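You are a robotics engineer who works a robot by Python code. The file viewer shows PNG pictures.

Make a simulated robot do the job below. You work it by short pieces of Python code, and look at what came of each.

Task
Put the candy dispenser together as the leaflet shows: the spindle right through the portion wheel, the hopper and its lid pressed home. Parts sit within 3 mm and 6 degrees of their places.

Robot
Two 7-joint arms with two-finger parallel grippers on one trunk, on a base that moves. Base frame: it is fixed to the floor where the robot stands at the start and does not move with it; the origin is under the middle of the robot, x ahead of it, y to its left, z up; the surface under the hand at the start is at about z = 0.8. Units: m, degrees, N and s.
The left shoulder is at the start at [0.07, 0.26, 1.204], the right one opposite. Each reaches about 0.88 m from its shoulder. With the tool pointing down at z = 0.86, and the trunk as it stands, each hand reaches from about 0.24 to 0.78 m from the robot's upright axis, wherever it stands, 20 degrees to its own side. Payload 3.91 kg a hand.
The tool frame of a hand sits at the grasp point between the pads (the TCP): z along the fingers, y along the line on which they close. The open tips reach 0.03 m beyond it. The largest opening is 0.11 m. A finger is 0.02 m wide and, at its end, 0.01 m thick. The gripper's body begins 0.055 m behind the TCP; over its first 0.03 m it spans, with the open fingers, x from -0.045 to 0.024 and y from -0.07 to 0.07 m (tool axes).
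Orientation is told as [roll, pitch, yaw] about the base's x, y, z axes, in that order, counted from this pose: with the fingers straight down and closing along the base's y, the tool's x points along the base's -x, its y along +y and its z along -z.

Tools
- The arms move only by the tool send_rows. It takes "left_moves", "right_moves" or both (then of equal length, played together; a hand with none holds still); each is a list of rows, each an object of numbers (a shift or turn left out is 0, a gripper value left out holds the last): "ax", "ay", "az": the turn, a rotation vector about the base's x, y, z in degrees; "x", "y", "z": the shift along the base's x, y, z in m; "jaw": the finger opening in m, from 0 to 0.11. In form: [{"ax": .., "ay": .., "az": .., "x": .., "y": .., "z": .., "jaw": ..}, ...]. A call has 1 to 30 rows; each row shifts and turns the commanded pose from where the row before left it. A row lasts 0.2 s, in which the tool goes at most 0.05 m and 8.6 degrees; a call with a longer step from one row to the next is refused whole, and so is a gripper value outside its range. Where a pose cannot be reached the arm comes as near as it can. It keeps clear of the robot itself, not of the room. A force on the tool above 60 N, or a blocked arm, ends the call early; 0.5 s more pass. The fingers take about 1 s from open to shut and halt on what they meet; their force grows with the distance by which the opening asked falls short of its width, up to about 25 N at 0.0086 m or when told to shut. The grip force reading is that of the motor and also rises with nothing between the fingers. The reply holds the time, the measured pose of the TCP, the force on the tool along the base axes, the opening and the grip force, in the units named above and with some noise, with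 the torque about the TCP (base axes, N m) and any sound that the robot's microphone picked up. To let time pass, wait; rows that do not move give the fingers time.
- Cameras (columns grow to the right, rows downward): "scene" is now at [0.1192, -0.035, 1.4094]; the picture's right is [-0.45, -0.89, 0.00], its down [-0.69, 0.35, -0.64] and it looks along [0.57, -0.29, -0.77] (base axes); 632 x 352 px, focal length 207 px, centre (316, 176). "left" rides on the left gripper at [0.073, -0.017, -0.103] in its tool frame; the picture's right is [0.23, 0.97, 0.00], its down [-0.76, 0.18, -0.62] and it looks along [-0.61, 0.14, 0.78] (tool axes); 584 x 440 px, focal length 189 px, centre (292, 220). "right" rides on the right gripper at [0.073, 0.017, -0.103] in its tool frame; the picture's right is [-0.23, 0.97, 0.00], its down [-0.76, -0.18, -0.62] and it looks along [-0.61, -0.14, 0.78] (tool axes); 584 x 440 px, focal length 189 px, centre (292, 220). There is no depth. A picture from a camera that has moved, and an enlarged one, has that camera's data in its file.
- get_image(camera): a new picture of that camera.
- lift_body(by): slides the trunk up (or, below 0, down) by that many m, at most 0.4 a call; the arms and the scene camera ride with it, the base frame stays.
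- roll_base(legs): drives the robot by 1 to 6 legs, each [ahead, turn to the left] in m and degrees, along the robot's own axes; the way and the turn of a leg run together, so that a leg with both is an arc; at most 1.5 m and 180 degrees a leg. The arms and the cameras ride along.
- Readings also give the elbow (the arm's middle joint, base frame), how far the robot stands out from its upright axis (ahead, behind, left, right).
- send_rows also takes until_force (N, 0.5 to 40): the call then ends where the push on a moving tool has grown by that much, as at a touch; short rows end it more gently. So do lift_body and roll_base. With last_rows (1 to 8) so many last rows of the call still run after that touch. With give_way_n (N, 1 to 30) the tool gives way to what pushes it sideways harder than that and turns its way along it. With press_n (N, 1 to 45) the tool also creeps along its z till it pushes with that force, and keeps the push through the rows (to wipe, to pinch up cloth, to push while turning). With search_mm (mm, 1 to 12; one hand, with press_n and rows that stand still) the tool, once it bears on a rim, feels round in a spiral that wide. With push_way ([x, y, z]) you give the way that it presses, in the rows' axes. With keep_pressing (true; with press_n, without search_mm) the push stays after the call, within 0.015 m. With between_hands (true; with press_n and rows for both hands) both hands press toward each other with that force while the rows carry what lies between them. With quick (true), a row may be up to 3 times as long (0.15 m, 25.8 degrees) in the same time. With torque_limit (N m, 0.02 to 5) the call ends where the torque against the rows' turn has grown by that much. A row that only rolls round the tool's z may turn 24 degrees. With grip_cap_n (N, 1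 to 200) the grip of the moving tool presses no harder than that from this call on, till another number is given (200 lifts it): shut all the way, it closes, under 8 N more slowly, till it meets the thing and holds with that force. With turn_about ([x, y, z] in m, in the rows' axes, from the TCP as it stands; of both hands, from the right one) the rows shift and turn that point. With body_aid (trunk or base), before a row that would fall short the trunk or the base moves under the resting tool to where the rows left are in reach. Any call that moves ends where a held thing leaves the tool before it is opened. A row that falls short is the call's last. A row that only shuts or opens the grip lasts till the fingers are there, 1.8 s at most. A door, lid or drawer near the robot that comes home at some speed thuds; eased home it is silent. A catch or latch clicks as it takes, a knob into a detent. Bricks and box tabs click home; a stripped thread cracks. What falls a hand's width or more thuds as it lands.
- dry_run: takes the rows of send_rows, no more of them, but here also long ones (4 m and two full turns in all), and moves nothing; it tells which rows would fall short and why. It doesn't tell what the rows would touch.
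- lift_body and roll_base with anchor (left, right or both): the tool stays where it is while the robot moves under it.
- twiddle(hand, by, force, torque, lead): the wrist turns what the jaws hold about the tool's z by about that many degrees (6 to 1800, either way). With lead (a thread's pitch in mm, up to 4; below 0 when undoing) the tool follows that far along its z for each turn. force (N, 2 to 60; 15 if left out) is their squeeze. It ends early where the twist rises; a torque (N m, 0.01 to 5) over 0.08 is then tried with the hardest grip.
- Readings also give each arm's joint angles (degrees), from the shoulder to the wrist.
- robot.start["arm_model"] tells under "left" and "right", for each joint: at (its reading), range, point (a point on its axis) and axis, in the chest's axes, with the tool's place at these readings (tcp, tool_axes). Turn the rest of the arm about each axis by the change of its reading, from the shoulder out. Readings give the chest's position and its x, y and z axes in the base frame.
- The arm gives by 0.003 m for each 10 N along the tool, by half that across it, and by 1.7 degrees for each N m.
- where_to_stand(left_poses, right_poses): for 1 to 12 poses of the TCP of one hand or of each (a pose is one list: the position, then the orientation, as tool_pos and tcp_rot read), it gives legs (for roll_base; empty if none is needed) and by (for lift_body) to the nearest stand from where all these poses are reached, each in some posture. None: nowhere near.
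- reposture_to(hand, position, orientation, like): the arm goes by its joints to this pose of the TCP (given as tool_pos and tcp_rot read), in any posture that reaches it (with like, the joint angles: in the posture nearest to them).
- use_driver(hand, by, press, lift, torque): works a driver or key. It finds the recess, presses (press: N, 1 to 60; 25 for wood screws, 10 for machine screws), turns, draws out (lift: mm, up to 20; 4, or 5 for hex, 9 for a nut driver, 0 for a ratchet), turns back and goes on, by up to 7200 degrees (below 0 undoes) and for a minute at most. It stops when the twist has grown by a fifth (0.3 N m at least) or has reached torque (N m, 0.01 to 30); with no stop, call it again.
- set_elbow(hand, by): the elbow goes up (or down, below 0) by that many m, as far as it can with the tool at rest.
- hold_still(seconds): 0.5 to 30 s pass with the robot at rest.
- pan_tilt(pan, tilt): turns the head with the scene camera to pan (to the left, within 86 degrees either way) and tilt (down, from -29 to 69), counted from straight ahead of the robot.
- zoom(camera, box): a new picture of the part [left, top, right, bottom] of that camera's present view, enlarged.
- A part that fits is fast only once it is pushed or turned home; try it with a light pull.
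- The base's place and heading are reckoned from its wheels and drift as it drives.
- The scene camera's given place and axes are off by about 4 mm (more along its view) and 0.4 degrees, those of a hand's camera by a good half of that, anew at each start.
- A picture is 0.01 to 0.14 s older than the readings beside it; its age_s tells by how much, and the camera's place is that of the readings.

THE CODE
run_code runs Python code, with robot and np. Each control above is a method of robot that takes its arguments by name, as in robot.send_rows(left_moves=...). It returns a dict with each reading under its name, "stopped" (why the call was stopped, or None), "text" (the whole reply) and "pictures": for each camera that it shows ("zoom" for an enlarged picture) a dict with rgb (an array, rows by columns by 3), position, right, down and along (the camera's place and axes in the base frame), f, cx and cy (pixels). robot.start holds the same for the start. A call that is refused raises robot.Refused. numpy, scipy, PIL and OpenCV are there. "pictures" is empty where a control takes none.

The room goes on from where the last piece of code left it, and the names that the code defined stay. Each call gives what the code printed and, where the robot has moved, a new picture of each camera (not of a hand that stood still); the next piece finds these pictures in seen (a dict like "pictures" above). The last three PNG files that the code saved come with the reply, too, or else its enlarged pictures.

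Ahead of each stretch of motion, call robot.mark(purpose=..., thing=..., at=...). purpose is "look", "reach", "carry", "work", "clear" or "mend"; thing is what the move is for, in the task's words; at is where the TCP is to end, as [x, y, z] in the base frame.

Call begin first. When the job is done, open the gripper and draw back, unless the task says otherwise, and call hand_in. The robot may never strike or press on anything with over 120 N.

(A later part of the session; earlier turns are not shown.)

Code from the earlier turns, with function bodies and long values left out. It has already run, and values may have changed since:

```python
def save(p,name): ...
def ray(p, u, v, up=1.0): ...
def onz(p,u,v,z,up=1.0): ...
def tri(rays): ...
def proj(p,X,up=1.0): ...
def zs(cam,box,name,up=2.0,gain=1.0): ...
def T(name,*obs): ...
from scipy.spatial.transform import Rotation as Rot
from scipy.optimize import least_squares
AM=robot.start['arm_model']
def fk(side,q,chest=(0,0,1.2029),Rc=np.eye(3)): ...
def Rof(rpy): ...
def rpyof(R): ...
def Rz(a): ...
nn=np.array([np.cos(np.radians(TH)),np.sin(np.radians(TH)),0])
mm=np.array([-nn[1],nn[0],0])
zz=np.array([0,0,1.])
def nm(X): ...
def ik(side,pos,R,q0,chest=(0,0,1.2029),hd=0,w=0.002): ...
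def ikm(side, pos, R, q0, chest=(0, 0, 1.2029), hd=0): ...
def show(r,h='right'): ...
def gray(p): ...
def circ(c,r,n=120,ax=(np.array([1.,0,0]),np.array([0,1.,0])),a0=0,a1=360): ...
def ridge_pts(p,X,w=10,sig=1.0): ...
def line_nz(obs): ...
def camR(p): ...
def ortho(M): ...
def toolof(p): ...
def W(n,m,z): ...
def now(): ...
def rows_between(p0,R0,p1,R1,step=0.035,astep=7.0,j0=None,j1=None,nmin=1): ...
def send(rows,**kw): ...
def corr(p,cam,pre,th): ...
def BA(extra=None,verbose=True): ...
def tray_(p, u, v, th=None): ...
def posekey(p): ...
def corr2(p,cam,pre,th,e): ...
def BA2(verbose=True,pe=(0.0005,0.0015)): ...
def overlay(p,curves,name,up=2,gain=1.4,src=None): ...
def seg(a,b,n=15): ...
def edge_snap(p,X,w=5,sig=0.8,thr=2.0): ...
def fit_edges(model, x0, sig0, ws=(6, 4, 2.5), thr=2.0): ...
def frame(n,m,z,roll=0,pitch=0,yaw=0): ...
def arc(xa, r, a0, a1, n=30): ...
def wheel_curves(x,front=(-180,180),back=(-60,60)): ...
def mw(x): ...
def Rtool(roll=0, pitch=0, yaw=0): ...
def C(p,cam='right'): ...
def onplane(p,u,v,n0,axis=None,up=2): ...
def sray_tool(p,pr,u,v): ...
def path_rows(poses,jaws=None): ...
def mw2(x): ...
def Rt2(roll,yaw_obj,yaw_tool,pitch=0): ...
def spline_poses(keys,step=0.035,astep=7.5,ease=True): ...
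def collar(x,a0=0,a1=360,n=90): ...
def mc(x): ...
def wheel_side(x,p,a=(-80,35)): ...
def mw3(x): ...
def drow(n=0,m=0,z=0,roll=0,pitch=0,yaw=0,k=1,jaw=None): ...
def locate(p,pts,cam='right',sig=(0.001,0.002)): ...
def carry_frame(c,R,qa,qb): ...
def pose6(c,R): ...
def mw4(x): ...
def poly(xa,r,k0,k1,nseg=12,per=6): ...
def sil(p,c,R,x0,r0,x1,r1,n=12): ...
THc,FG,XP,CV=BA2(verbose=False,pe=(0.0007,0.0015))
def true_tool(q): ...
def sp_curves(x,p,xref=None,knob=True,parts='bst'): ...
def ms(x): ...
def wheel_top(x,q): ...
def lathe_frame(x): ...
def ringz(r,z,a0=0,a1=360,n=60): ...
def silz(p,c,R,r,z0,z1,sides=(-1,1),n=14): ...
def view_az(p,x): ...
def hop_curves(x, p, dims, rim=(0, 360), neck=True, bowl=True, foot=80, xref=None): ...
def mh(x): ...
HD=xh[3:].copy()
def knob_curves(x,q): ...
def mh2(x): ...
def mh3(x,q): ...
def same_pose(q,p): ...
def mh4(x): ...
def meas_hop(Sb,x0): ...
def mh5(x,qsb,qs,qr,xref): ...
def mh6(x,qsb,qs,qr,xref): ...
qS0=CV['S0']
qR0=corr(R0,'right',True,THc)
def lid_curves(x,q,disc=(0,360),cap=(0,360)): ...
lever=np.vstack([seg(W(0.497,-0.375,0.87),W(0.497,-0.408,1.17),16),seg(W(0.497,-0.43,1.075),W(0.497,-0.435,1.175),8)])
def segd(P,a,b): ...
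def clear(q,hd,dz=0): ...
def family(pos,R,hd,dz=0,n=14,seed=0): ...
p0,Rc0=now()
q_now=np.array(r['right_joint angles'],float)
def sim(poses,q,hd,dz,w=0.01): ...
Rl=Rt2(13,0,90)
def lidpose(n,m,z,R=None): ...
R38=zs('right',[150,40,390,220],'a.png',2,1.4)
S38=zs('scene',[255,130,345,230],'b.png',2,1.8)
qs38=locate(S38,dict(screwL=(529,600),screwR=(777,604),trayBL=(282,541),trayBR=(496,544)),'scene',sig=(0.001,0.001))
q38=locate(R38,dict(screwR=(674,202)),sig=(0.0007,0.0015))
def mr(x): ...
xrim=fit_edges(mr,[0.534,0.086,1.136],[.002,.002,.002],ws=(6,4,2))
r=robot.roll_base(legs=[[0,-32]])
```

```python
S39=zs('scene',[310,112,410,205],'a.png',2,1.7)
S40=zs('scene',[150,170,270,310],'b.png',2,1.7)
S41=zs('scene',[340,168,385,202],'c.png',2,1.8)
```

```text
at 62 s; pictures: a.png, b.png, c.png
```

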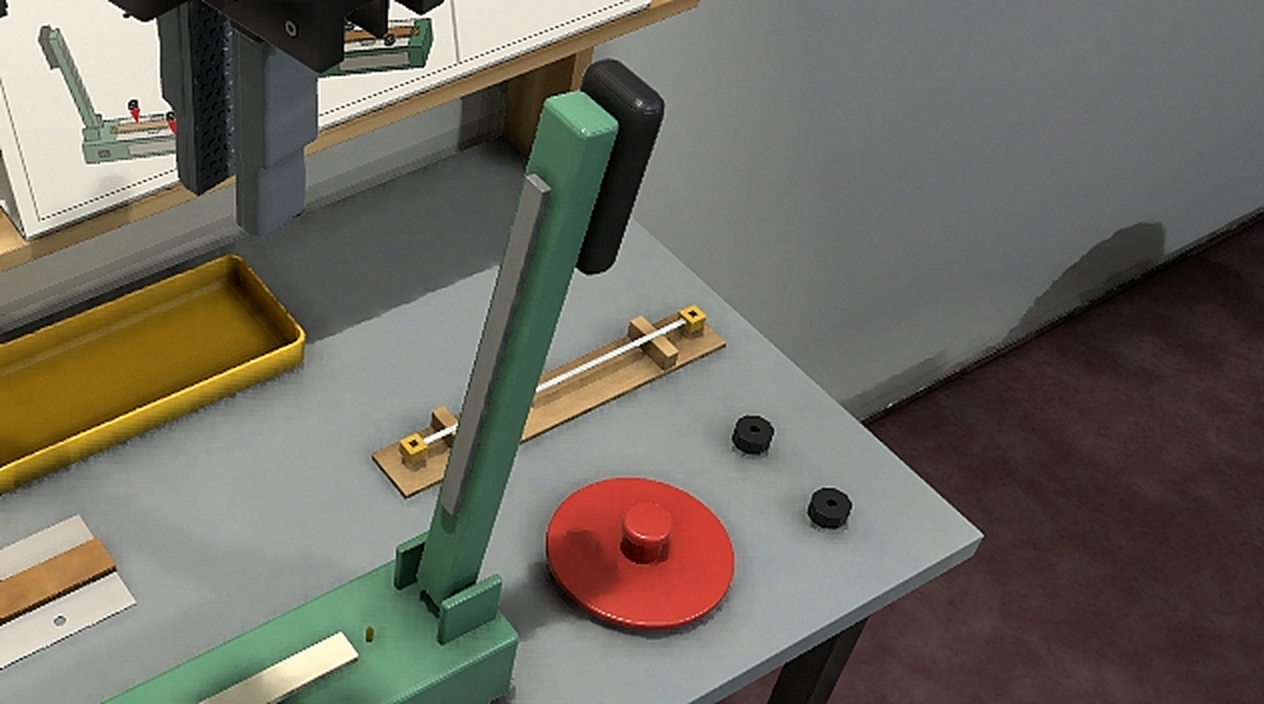

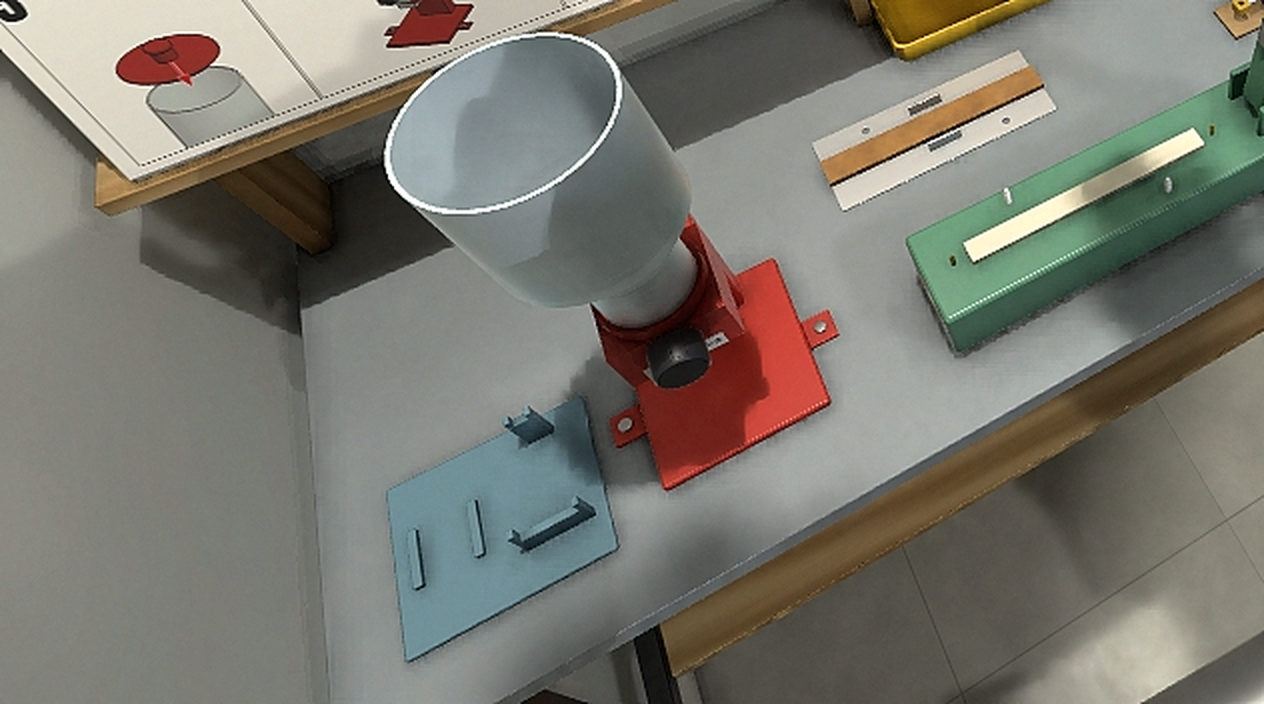

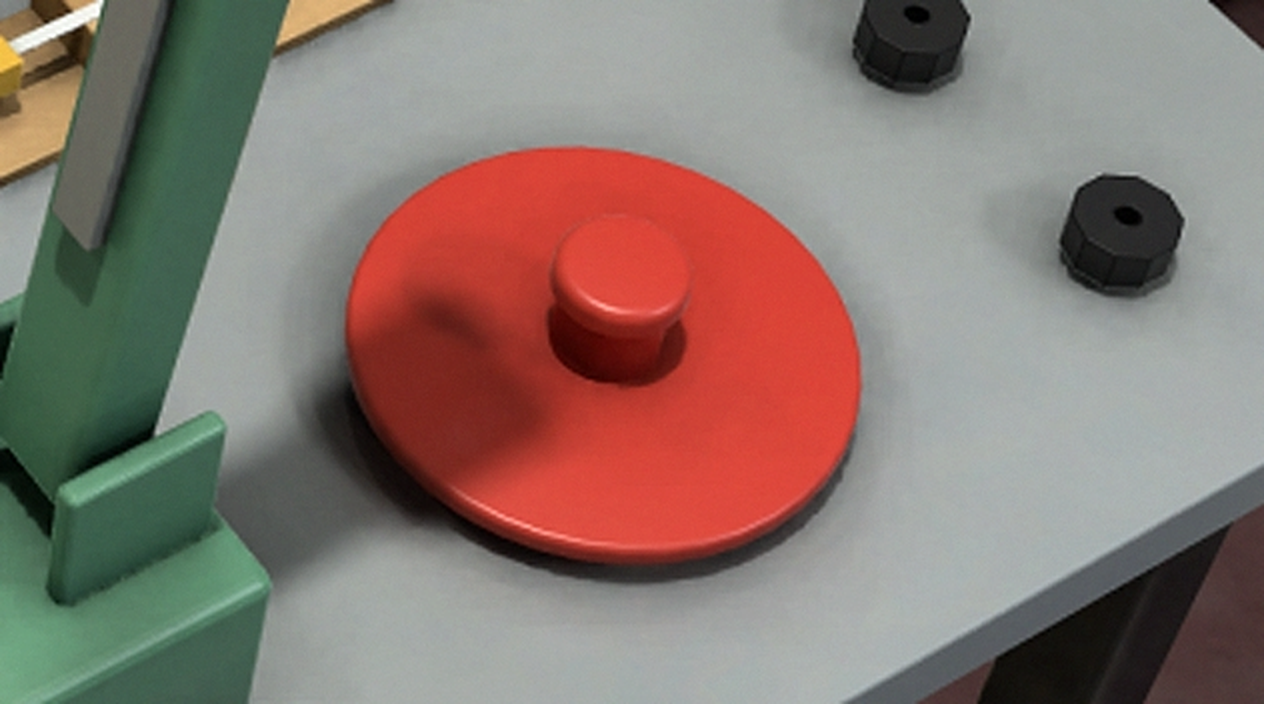

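```python
qs40=locate(S40,dict(screwL=(625,425),screwR=(821,327),trayBL=(387,492),trayBR=(584,397),trayFL=(407,660),trayFR=(619,547)),'scene',sig=(0.002,0.003))
qs39=same_pose(qs40,S39); qs41=same_pose(qs40,S41)
for nme,a,b,c_ in (('lever tip',(873,175),(120,572),(581,111)),('handle top',(890,168),(75,580),(624,85)),('handle low',(864,232),(192,478),(595,262))):
    x,e=tri([ray(qS0,*a,2),ray(qR0,*b,2),ray(qs39,*c_,2)]); print(nme,nm(x),np.round(np.array(e)*1000,1))
for nme,a,b in (('knob',(606,358),(622,262)),('nut1',(211,239),(1128,215)),('nut2',(349,443),(916,14))):
    x,e=tri([ray(CV['R2'],*a,2),ray(qs41,*b,2)]); print(nme,nm(x),np.round(np.array(e)*1000,1))
p0,Rc0=now()
K=[(p0,Rc0),lidpose(0.46,-0.40,1.24),lidpose(0.475,-0.53,1.19),lidpose(0.49,-0.555,1.07),lidpose(0.498,-0.535,0.94),lidpose(0.498,-0.516,0.865)]
K2=[lidpose(0.498,-0.507,0.82),lidpose(0.495,-0.535,0.93),lidpose(0.48,-0.555,1.08),lidpose(0.465,-0.52,1.205),lidpose(0.465,-0.38,1.245),lidpose(0.51,-0.08,1.225),lidpose(0.534,0.086,1.18),lidpose(0.534,0.086,1.14)]
ps=spline_poses(K,step=0.045); rows_lid=path_rows(ps,list(np.linspace(0.016,0.05,8))+[0.05]*30)
print(len(rows_lid),robot.dry_run(right_moves=rows_lid)['text'])
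print(robot.dry_run(right_moves=rows_lid+path_rows([ps[-1]]+K2))['text'])
for (q,e,cl,lf,mg),(p,R) in zip(sim(ps,np.array(r['right_joint angles'],float),-15.8,0.15),ps): print(np.round(nm(p),3),np.round(q),round(cl,3))
```

```text
cam err [-0.52  0.18  0.05] [-0.02  0.01  0.09] res [ 1.   0.1 -0.6 -0.4  0.1 -0.9 -1.9 -1.   1.2  2.3 -0.2  0.7]
lever tip [ 0.4996 -0.403   1.1693] [3.2 3.8 2. ]
handle top [ 0.4969 -0.4208  1.1765] [3.8 4.2 2.3]
handle low [ 0.4859 -0.4122  1.0978] [2.  1.7 0.7]
knob [ 0.4986 -0.5097  0.8356] [1.6 1.6]
nut1 [ 0.4657 -0.6331  0.8104] [0.1 0.1]
nut2 [ 0.5356 -0.6317  0.8117] [0.2 0.2]
16 every row is in reach
every row is in reach
[ 0.447 -0.219  1.272] [ 134.   25. -118.  116.  -65.   32.   71.] 0.191
[ 0.449 -0.242  1.273] [ 135.   29. -120.  116.  -65.   32.   69.] 0.174
[ 0.451 -0.286  1.274] [ 136.   35. -124.  115.  -65.   33.   64.] 0.144
[ 0.454 -0.33   1.274] [ 138.   41. -127.  112.  -67.   35.   58.] 0.121
[ 0.457 -0.375  1.272] [ 139.   46. -131.  107.  -68.   36.   52.] 0.105
[ 0.461 -0.419  1.268] [ 139.   49. -134.  102.  -71.   38.   44.] 0.094
[ 0.465 -0.462  1.26 ] [ 138.   51. -137.   95.  -73.   38.   35.] 0.09
[ 0.47  -0.504  1.245] [ 136.   52. -139.   88.  -75.   38.   25.] 0.093
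[ 0.475 -0.538  1.218] [ 131.   53. -139.   81.  -75.   38.   18.] 0.094
[ 0.481 -0.556  1.178] [ 125.   54. -138.   77.  -73.   36.   15.] 0.087
[ 0.486 -0.562  1.134] [ 118.   55. -135.   75.  -70.   33.   14.] 0.08
[ 0.491 -0.561  1.09 ] [ 111.   55. -132.   73.  -65.   31.   15.] 0.079
[ 0.495 -0.557  1.046] [ 104.   54. -130.   72.  -61.   29.   15.] 0.077
[ 0.497 -0.549  1.002] [  97.   53. -128.   70.  -57.   27.   16.] 0.071
[ 0.498 -0.539  0.959] [  90.   51. -126.   67.  -52.   26.   17.] 0.071
[ 0.498 -0.528  0.916] [  84.   49. -125.   64.  -48.   25.   18.] 0.066
[ 0.498 -0.523  0.894] [  81.   48. -124.   62.  -46.   24.   18.] 0.061
at 62 s; pictures: scene
```

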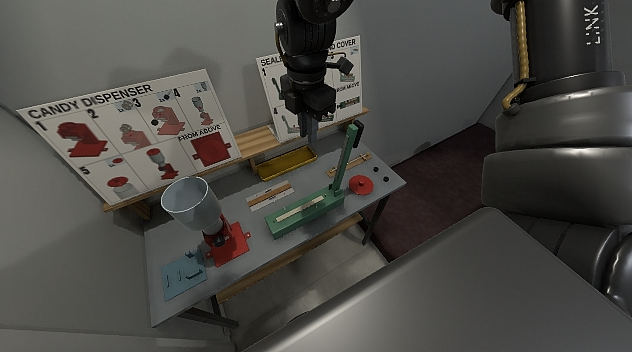

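```python
r=send(rows_lid)
R42=zs('right',[190,70,400,228],'a.png',2,1.5)
S42=zs('scene',[320,140,400,205],'b.png',2,1.8)
```

```text
t 66.1 stopped None
right pos [ 0.3829 -0.6131  0.8963] nm [ 0.4993 -0.5227  0.8963] rot [0.2, -13.1, 78.4] F [-0.2, 0.7, 0.3] T [0.01, -0.02, -0.01] w 0.0499 g 0.1
  q [79.7, 48.0, -120.7, 61.3, -49.1, 23.6, 16.0] elbow nm [ 0.2992 -0.5441  1.2894] chest [0.0022, -0.0003, 1.3547] [0.0002, -0.0009, -15.8]
  > right joints allow a turn about the tool's z of: [180.0, -200.0]
  cam-derived nm [ 0.4984 -0.5223  0.8954] rpy [  0.2461 -13.0629  78.4012]
at 66 s; pictures: scene, right, a.png, b.png
```

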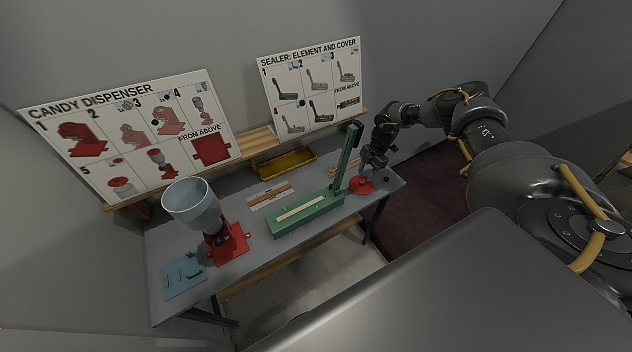

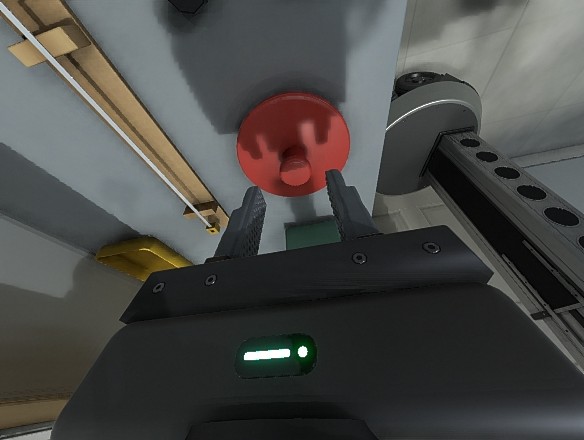

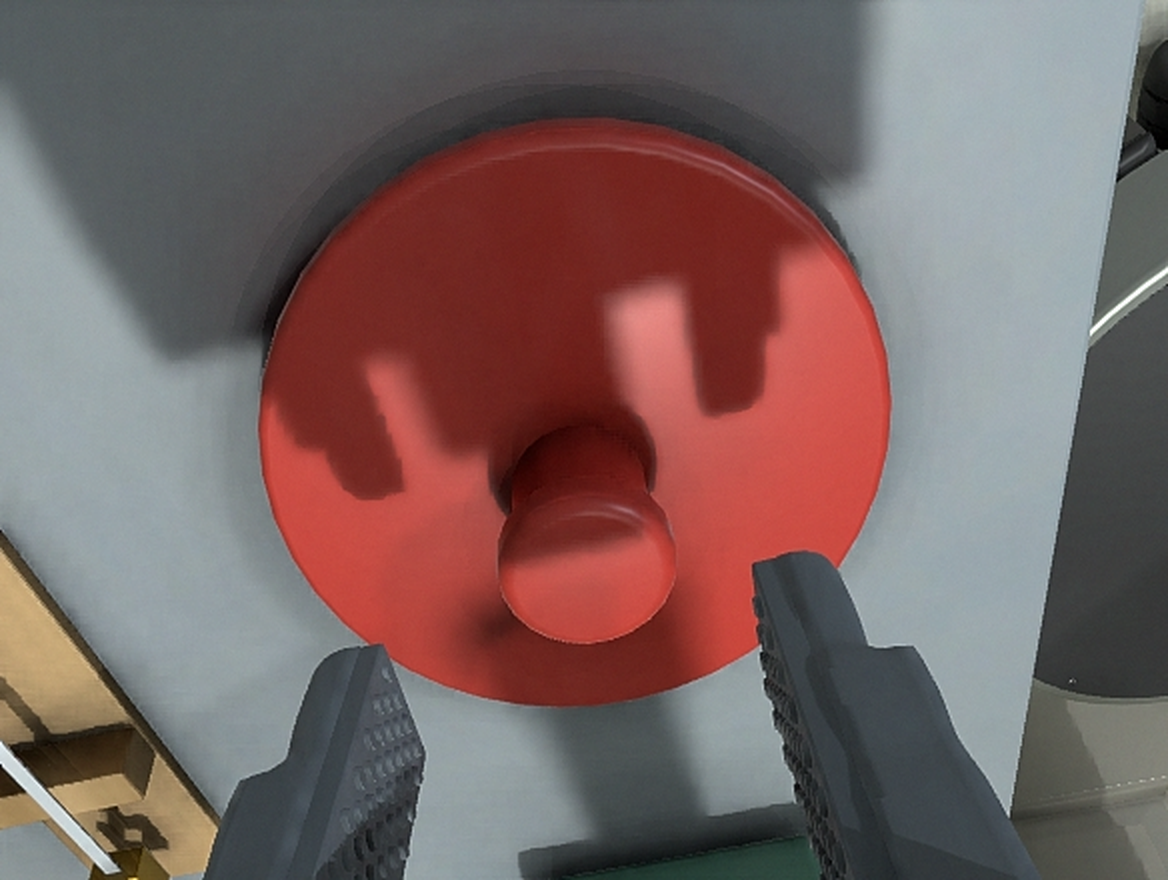

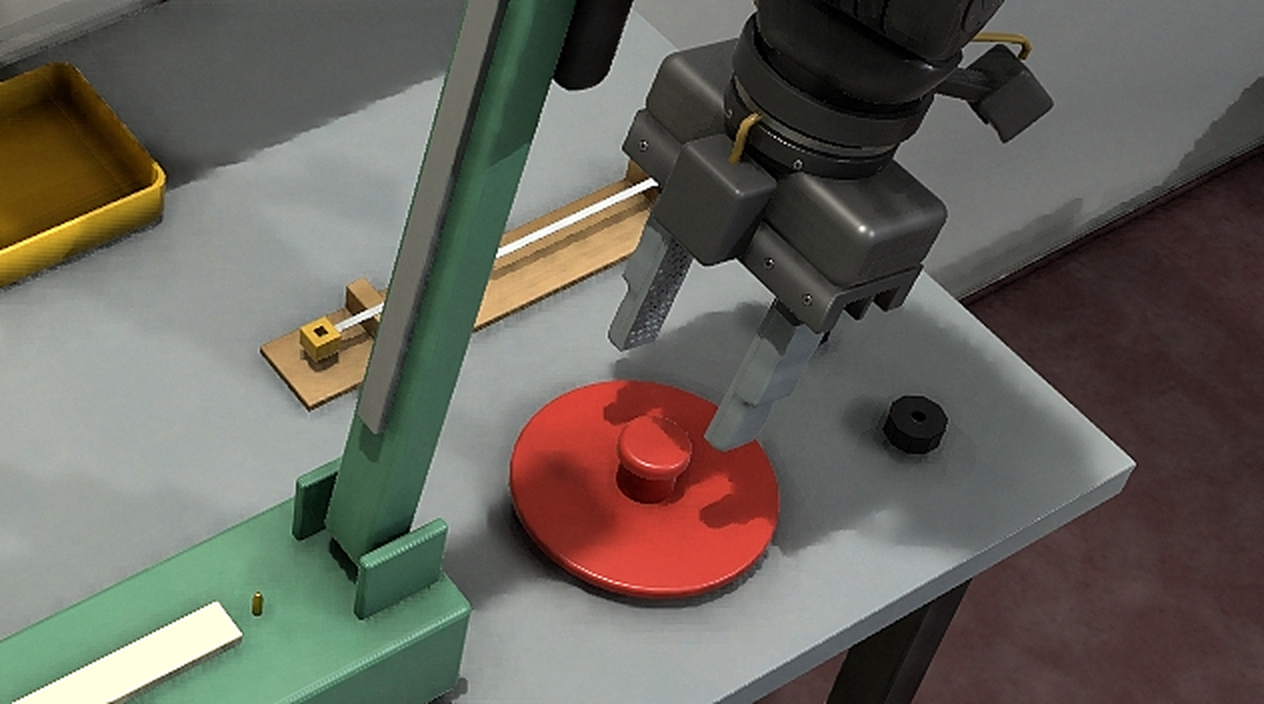

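```python
q42=C(R42); qs42=C(S42,'scene')
def lid_model(x,q,dims,xref=None,cap=True,far=80,near=80,stem=False):
    # origin: middle of the disc's upper face
    Rd,td,rc,hc,tc,rs=dims; c,R=lathe_frame(x); az=view_az(q,x if xref is None else xref); L=[]
    if near: L.append(ringz(Rd,-td,az-near,az+near,40))
    if far: L.append(ringz(Rd,-0.0005,az+180-far,az+180+far,40))
    if cap: L+=[ringz(rc,hc-0.0005,az+100,az+260,24),ringz(rc,hc-tc,az+45,az+85,6),ringz(rc,hc-tc,az-85,az-45,6)]
    if stem: L.append(ringz(rs,0,az-70,az+70,16))
    return [c+X@R.T for X in L]
xl_ref=np.array([0.498,-0.508,0.814,0,0])
def ml(x):
    xx=np.r_[x[:3],0,0]; d=x[3:9]; out=[]
    out+=[(q42,X) for X in lid_model(xx,q42,d,xl_ref,stem=True)]
    for i,q in enumerate((qs41,CV['R2'])):
        out+=[(q,X) for X in lid_model(np.r_[x[0]+x[9+2*i],x[1]+x[10+2*i],x[2],0,0],q,d,xl_ref,stem=True)]
    return out
xl=fit_edges(ml,[0.4985,-0.508,0.814,0.0555,0.004,0.0145,0.024,0.005,0.011,0,0,0,0],[.003,.003,.003,.001,.002,.001,.003,.002,.001,.001,.001,.0015,.0015],ws=(10,6,3,2)); print(xl)
LD=xl[3:9].copy()
overlay(q42,[X for p,X in ml(xl) if p is q42],'a.png'); overlay(qs41,[X for p,X in ml(xl) if p is qs41],'b.png')
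t42,Rt42=true_tool(q42); print(nm(t42+Rt42[:,2]*0.03))
```

```text
n 382 median px 0.18919792664484852
[ 0.4964 -0.5098  0.8126  0.0556 -0.0003  0.0146  0.0267  0.007   0.0116
  0.0009  0.0015  0.0015  0.0021]
[ 0.4983 -0.5155  0.8661]
at 66 s; pictures: a.png, b.png
```

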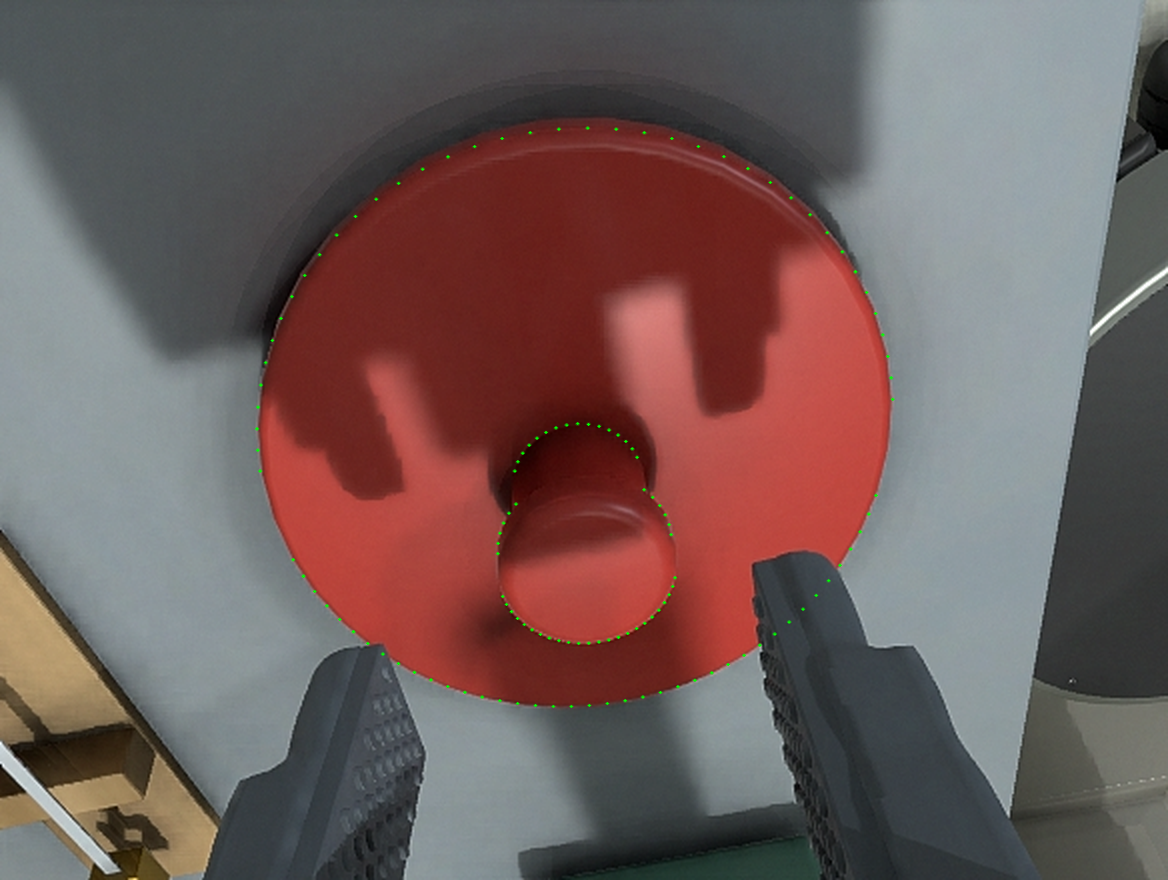

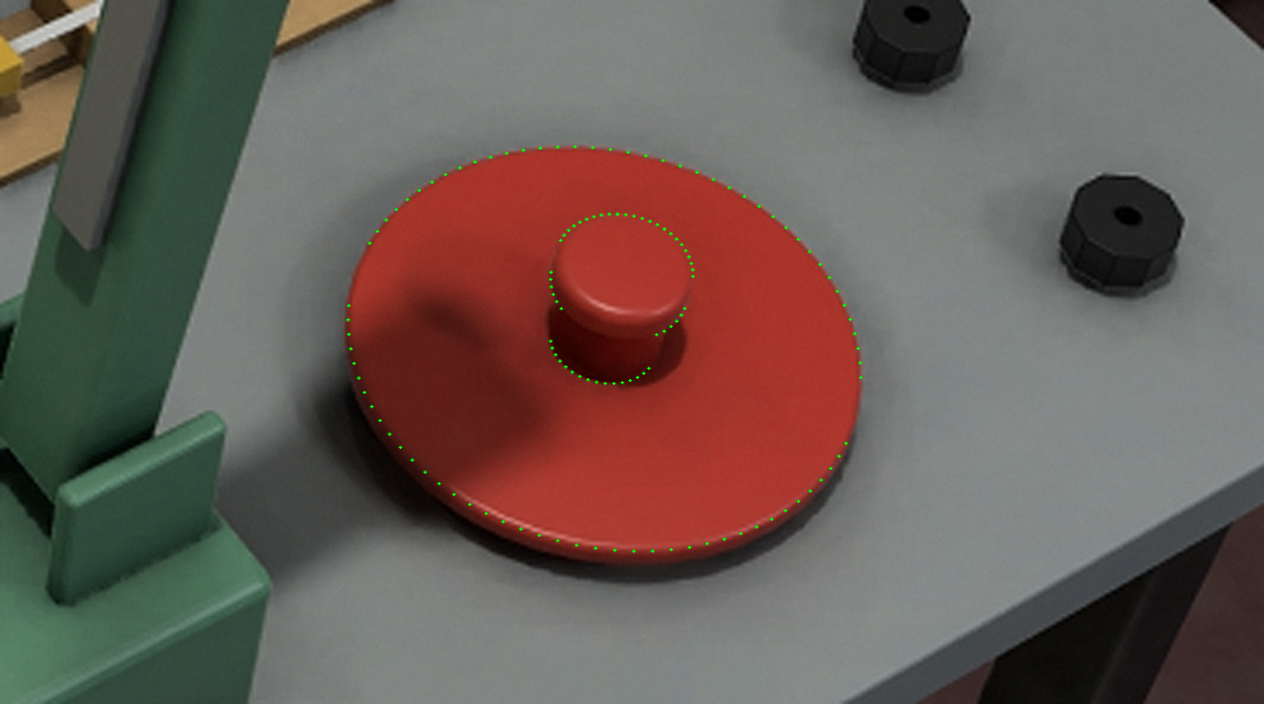

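```python
def redpic(q):
    a=np.asarray(q['rgb']).astype(float); rd=(a[...,0]-0.5*(a[...,1]+a[...,2]))/(a.sum(2)+25)
    z=dict(q); z['rgb']=np.repeat((np.clip(rd,0,0.2)*600)[...,None],3,2); return z
q42r,qs41r,R2r=redpic(q42),redpic(qs41),redpic(CV['R2'])
def ml(x):
    d=x[3:9]; out=[]
    for q,qr,o in ((q42,q42r,(0,0)),(qs41,qs41r,x[9:11]),(CV['R2'],R2r,x[11:13])):
        L=lid_model(np.r_[x[0]+o[0],x[1]+o[1],x[2],0,0],q,d,xl_ref,stem=True)
        out+=[(qr,X) for X in L[:2]]+[(q,X) for X in L[2:]]
    return out
x0=xl.copy(); x0[4]=0.004
xl=fit_edges(ml,x0,[.003,.003,.003,.001,.002,.001,.003,.002,.001,.001,.001,.0015,.0015],ws=(6,3,2)); print(xl); LD=xl[3:9].copy()
overlay(q42,[X for p,X in ml(xl) if p is q42 or p is q42r],'a.png')
pgl,_=lidpose(xl[0],xl[1]+0.0043,xl[2]+0.005)
r=send(rows_between(t42,Rt42,pgl,Rl,step=0.008),until_force=4)
R43=zs('right',[170,70,420,258],'b.png',2,1.5)
```

```text
n 384 median px 0.19035157029959482
[ 0.4965 -0.5087  0.8116  0.0558  0.0056  0.0147  0.0264  0.0066  0.0118
  0.0015 -0.0002  0.002   0.0001]
t 68.8 stopped None
right pos [ 0.3825 -0.6019  0.8473] nm [ 0.4966 -0.5118  0.8473] rot [-0.2, -12.9, 78.0] F [-0.1, -0.3, -0.3] T [-0.01, -0.02, -0.02] w 0.0499 g 0.0
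  q [72.6, 44.8, -119.2, 56.2, -44.1, 22.9, 16.4] elbow nm [ 0.3044 -0.5294  1.2518] chest [0.0023, -0.0004, 1.3547] [0.0002, -0.0009, -15.7]
  > right joints allow a turn about the tool's z of: [190.0, -200.0]
  cam-derived nm [ 0.4952 -0.5118  0.8453] rpy [ -0.2285 -12.7772  77.847 ]
at 69 s; pictures: scene, right, a.png, b.png
```

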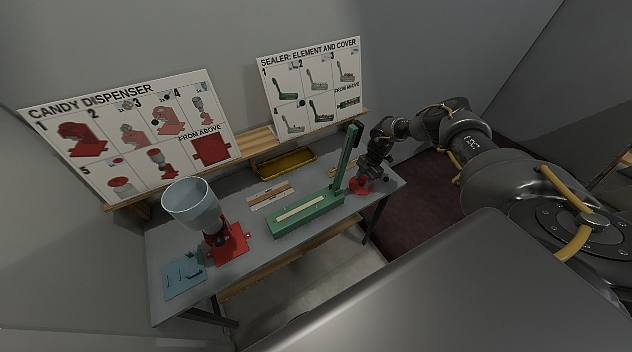

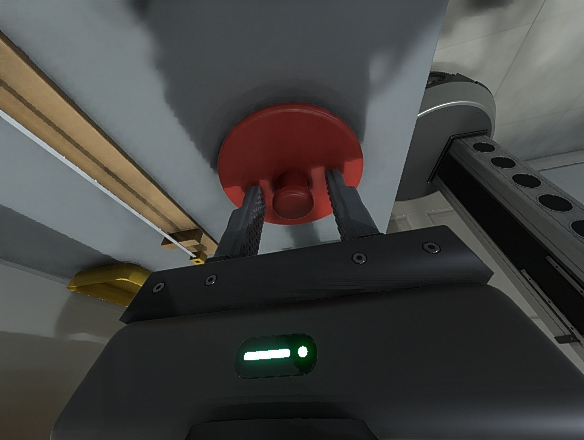

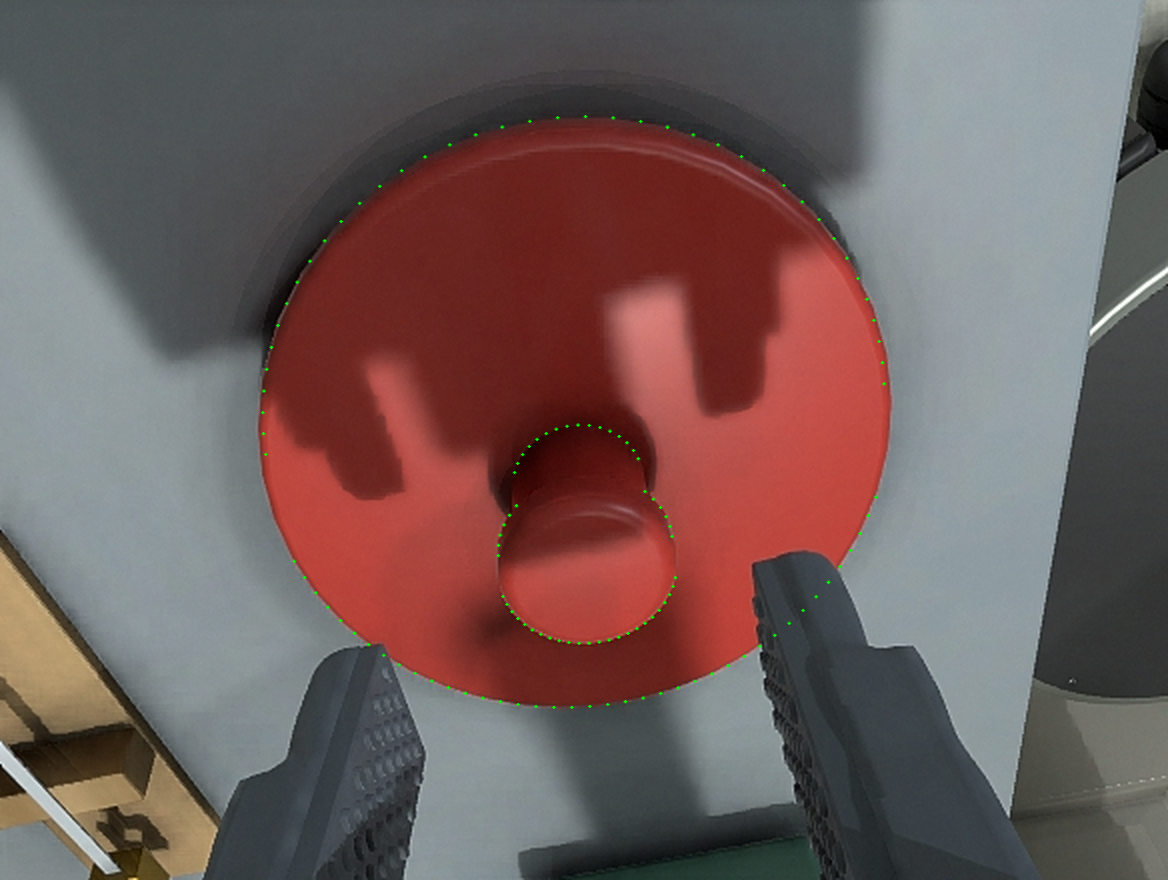

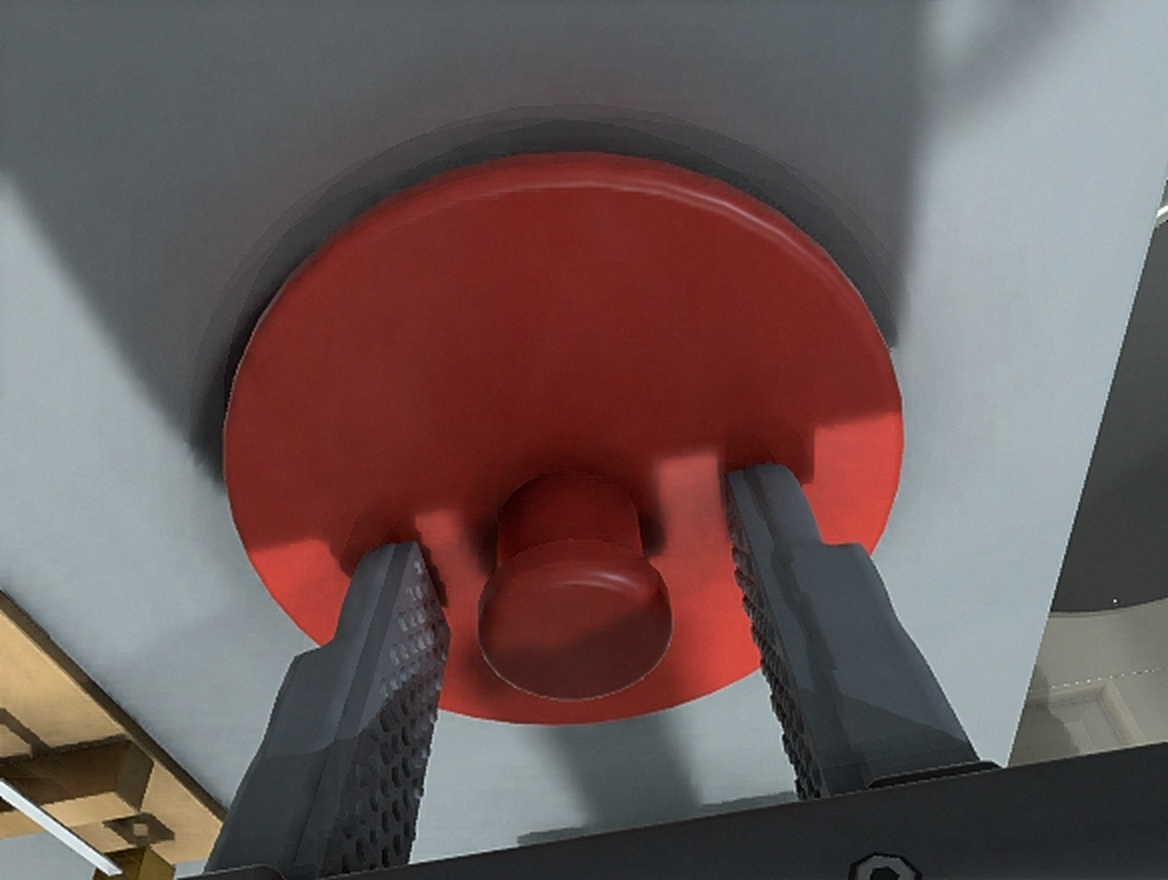

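```python
r=send([dict(jaw=0.036),dict(jaw=0.0)],grip_cap_n=25)
R44=zs('right',[170,70,420,258],'a.png',2,1.5)
def lid_in(q,x0,sig):
    qr=redpic(q)
    def m(x):
        L=lid_model(x,q,LD,x0,stem=True,far=25,near=95); return [(qr,X) for X in L[:2]]+[(q,X) for X in L[2:]]
    x=fit_edges(m,x0,sig,ws=(8,4,2)); return x,[X for p,X in m(x)]
q44=C(R44); x44,Ls=lid_in(q44,np.r_[xl[:3],0,0],[.003,.003,.001,0.3,0.3]); print(x44); overlay(q44,Ls,'b.png')
t44,Rt44=true_tool(q44); print('lid in tool',Rt44.T@(W(*x44[:3])-t44))
```

```text
t 69.9 stopped None
right pos [ 0.3827 -0.6023  0.8471] nm [ 0.4969 -0.5122  0.8471] rot [-0.3, -12.9, 78.0] F [0.1, 0.7, 0.8] T [0.01, -0.03, 0.02] w 0.0277 g 24.5
  q [72.5, 44.7, -119.2, 56.1, -44.1, 23.0, 16.3] elbow nm [ 0.3044 -0.5294  1.2518] chest [0.0022, -0.0004, 1.3547] [0.0002, -0.0009, -15.7]
  > right joints allow a turn about the tool's z of: [190.0, -200.0]
  cam-derived nm [ 0.4956 -0.5121  0.8451] rpy [ -0.3019 -12.8177  77.8527]
n 119 median px 0.20690449583142878
[ 0.4957 -0.5087  0.8116  0.2674  0.1782]
lid in tool [0.0042 0.     0.0334]
at 70 s; pictures: scene, right, a.png, b.png
```

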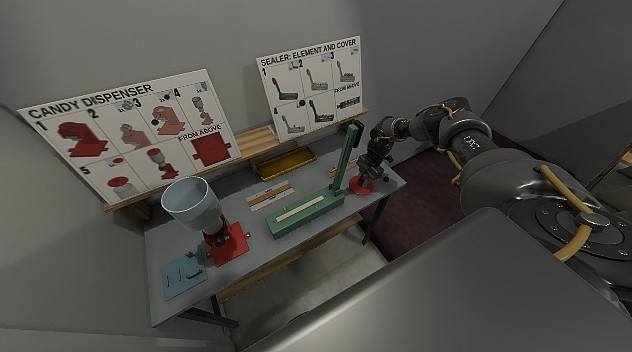

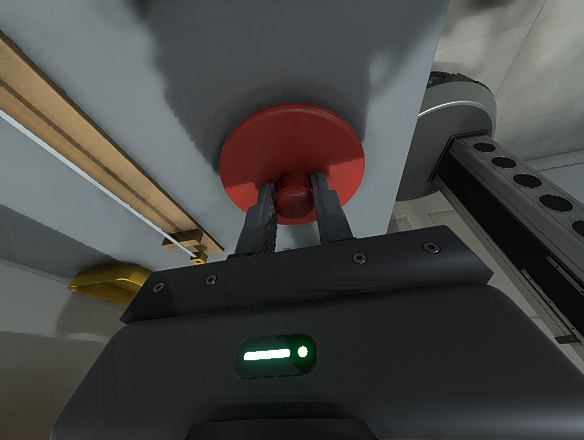

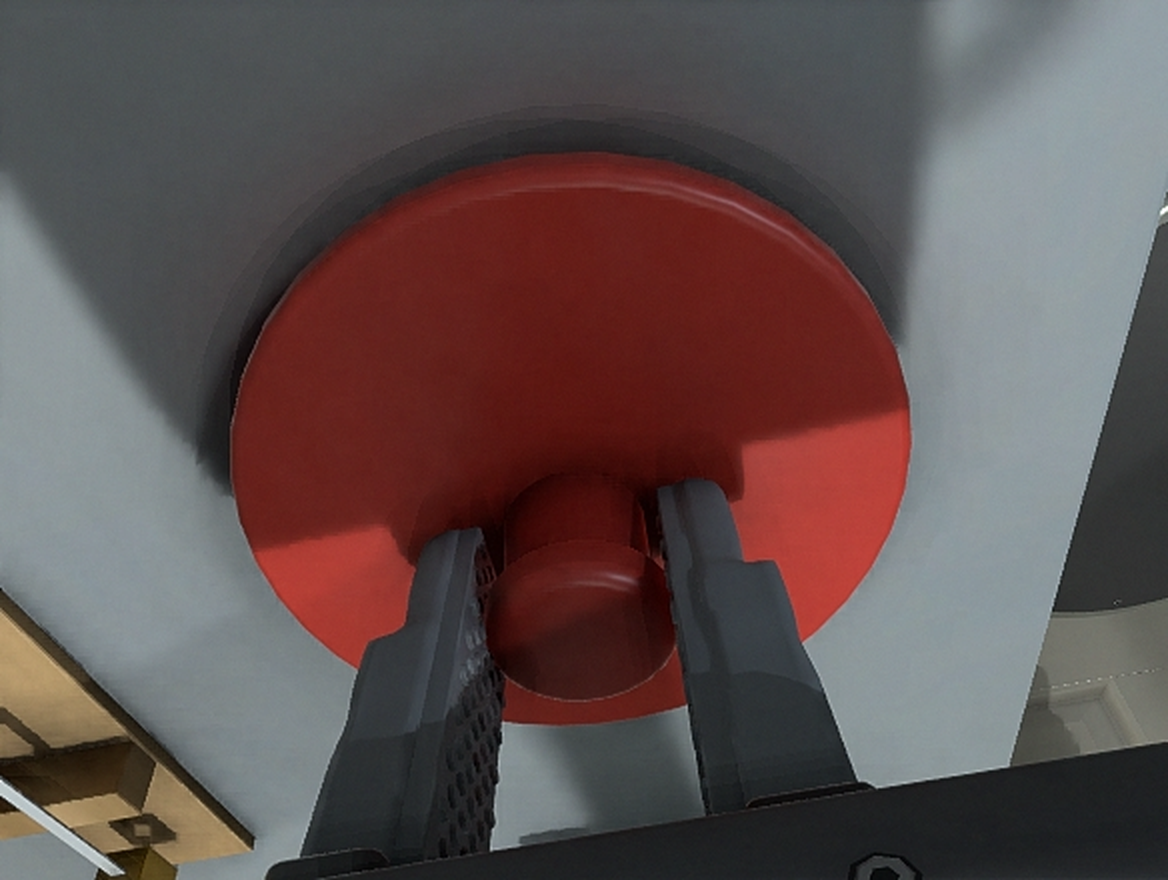

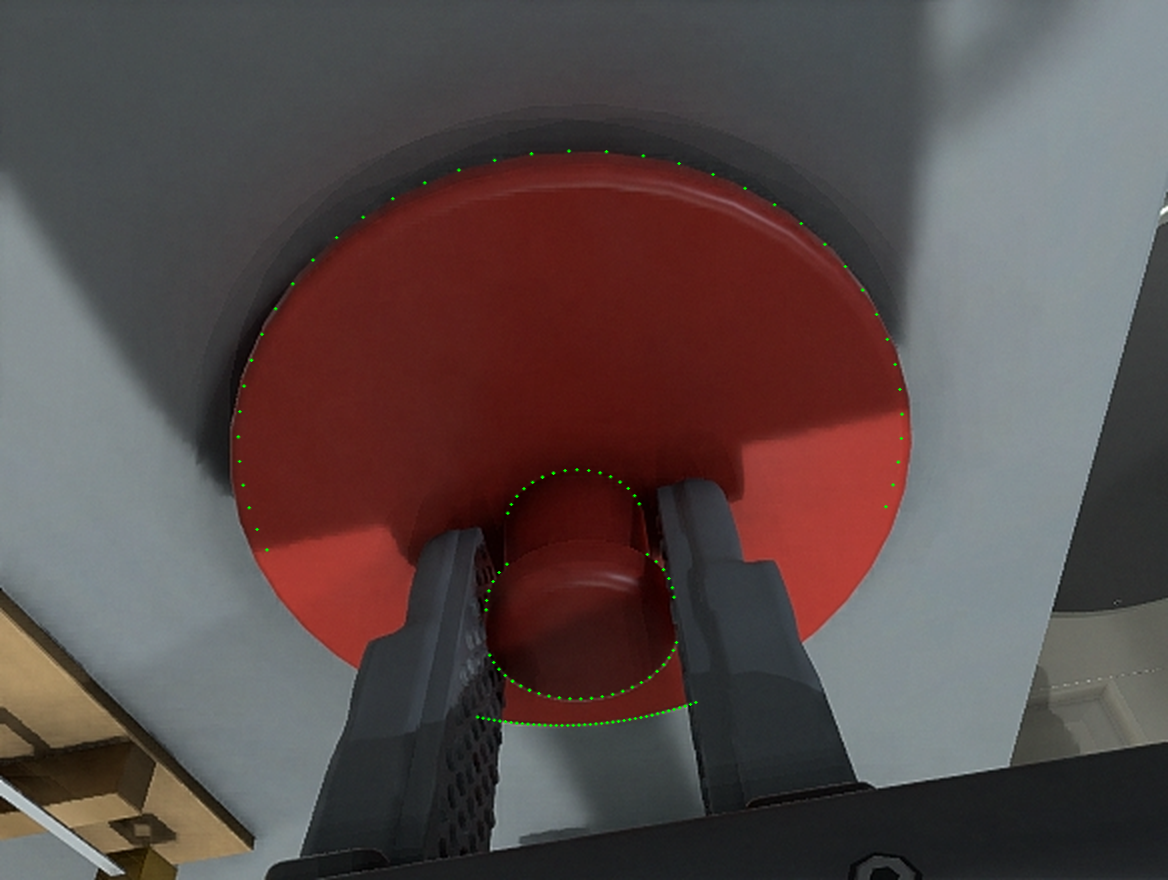

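```python
offl=t44-W(*x44[:3])
KK=[x44[:3],(0.494,-0.525,0.89),(0.478,-0.555,1.05),(0.46,-0.548,1.19),(0.453,-0.47,1.246),(0.46,-0.35,1.25),(0.508,-0.09,1.22),(0.530,0.045,1.19),(0.5335,0.086,1.17)]
ps=spline_poses([(W(*k)+offl,Rt44) for k in KK],step=0.044); rows=path_rows(ps); print(len(rows))
def disc_d(c,P):
    d=P-c; rr=np.maximum(np.hypot(d[:,0],d[:,1])-0.056,0); dz=np.maximum(np.maximum(d[:,2]-0.0,-0.012-d[:,2]),0); return np.hypot(rr,dz).min()
fine=spline_poses([(W(*k)+offl,Rt44) for k in KK],step=0.008)
print('lid to lever',min(disc_d(p-offl,lever) for p,R in fine)-0.016)
S=sim(ps,np.array(r['right_joint angles'],float),-15.8,0.15); print('arm to lever',min(s[2] for s in S),'left',min(s[3] for s in S),'margin',min(s[4] for s in S))
d=robot.dry_run(right_moves=rows[:29]+[{k:sum(x[k] for x in rows[29:]) for k in rows[0]}] if len(rows)>30 else rows); print(d['text'])
```

```text
26
lid to lever 0.03439804916569462
arm to lever 0.05294306093073646 left 0.17128900739655314 margin 4.3200007929963675
every row is in reach
at 70 s; pictures: scene
```

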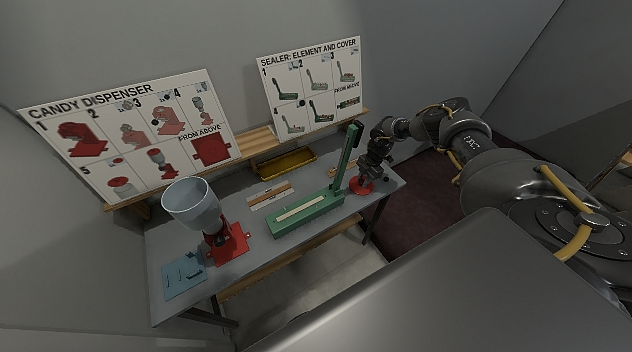

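```python
robot.mark(purpose='carry',thing='lid',at=[float(v) for v in W(0.5335,0.086,1.143)+offl])
r=send(rows)
R45=zs('right',[170,60,420,248],'a.png',2,1.5)
S45=zs('scene',[140,150,240,240],'b.png',2,1.7)
L45=zs('left',[290,85,400,170],'c.png',2,1.6)
```

```text
t 75.6 stopped None
right pos [ 0.5397 -0.0266  1.2037] nm [0.5339 0.0834 1.2037] rot [-0.2, -12.9, 78.0] F [-0.2, -0.7, -0.7] T [0.02, 0.01, -0.01] w 0.0277 g 25.2
  q [114.1, -11.7, -109.4, 72.1, -59.0, 30.9, 88.0] elbow nm [ 0.3965 -0.1833  1.4915] chest [0.0022, -0.0004, 1.3549] [0.0002, -0.0009, -15.7]
  > right joints allow a turn about the tool's z of: [90.0, -150.0]
  cam-derived nm [0.5332 0.0818 1.2026] rpy [ -0.1703 -12.9053  77.863 ]
at 76 s; pictures: scene, right, a.png, b.png, c.png
```

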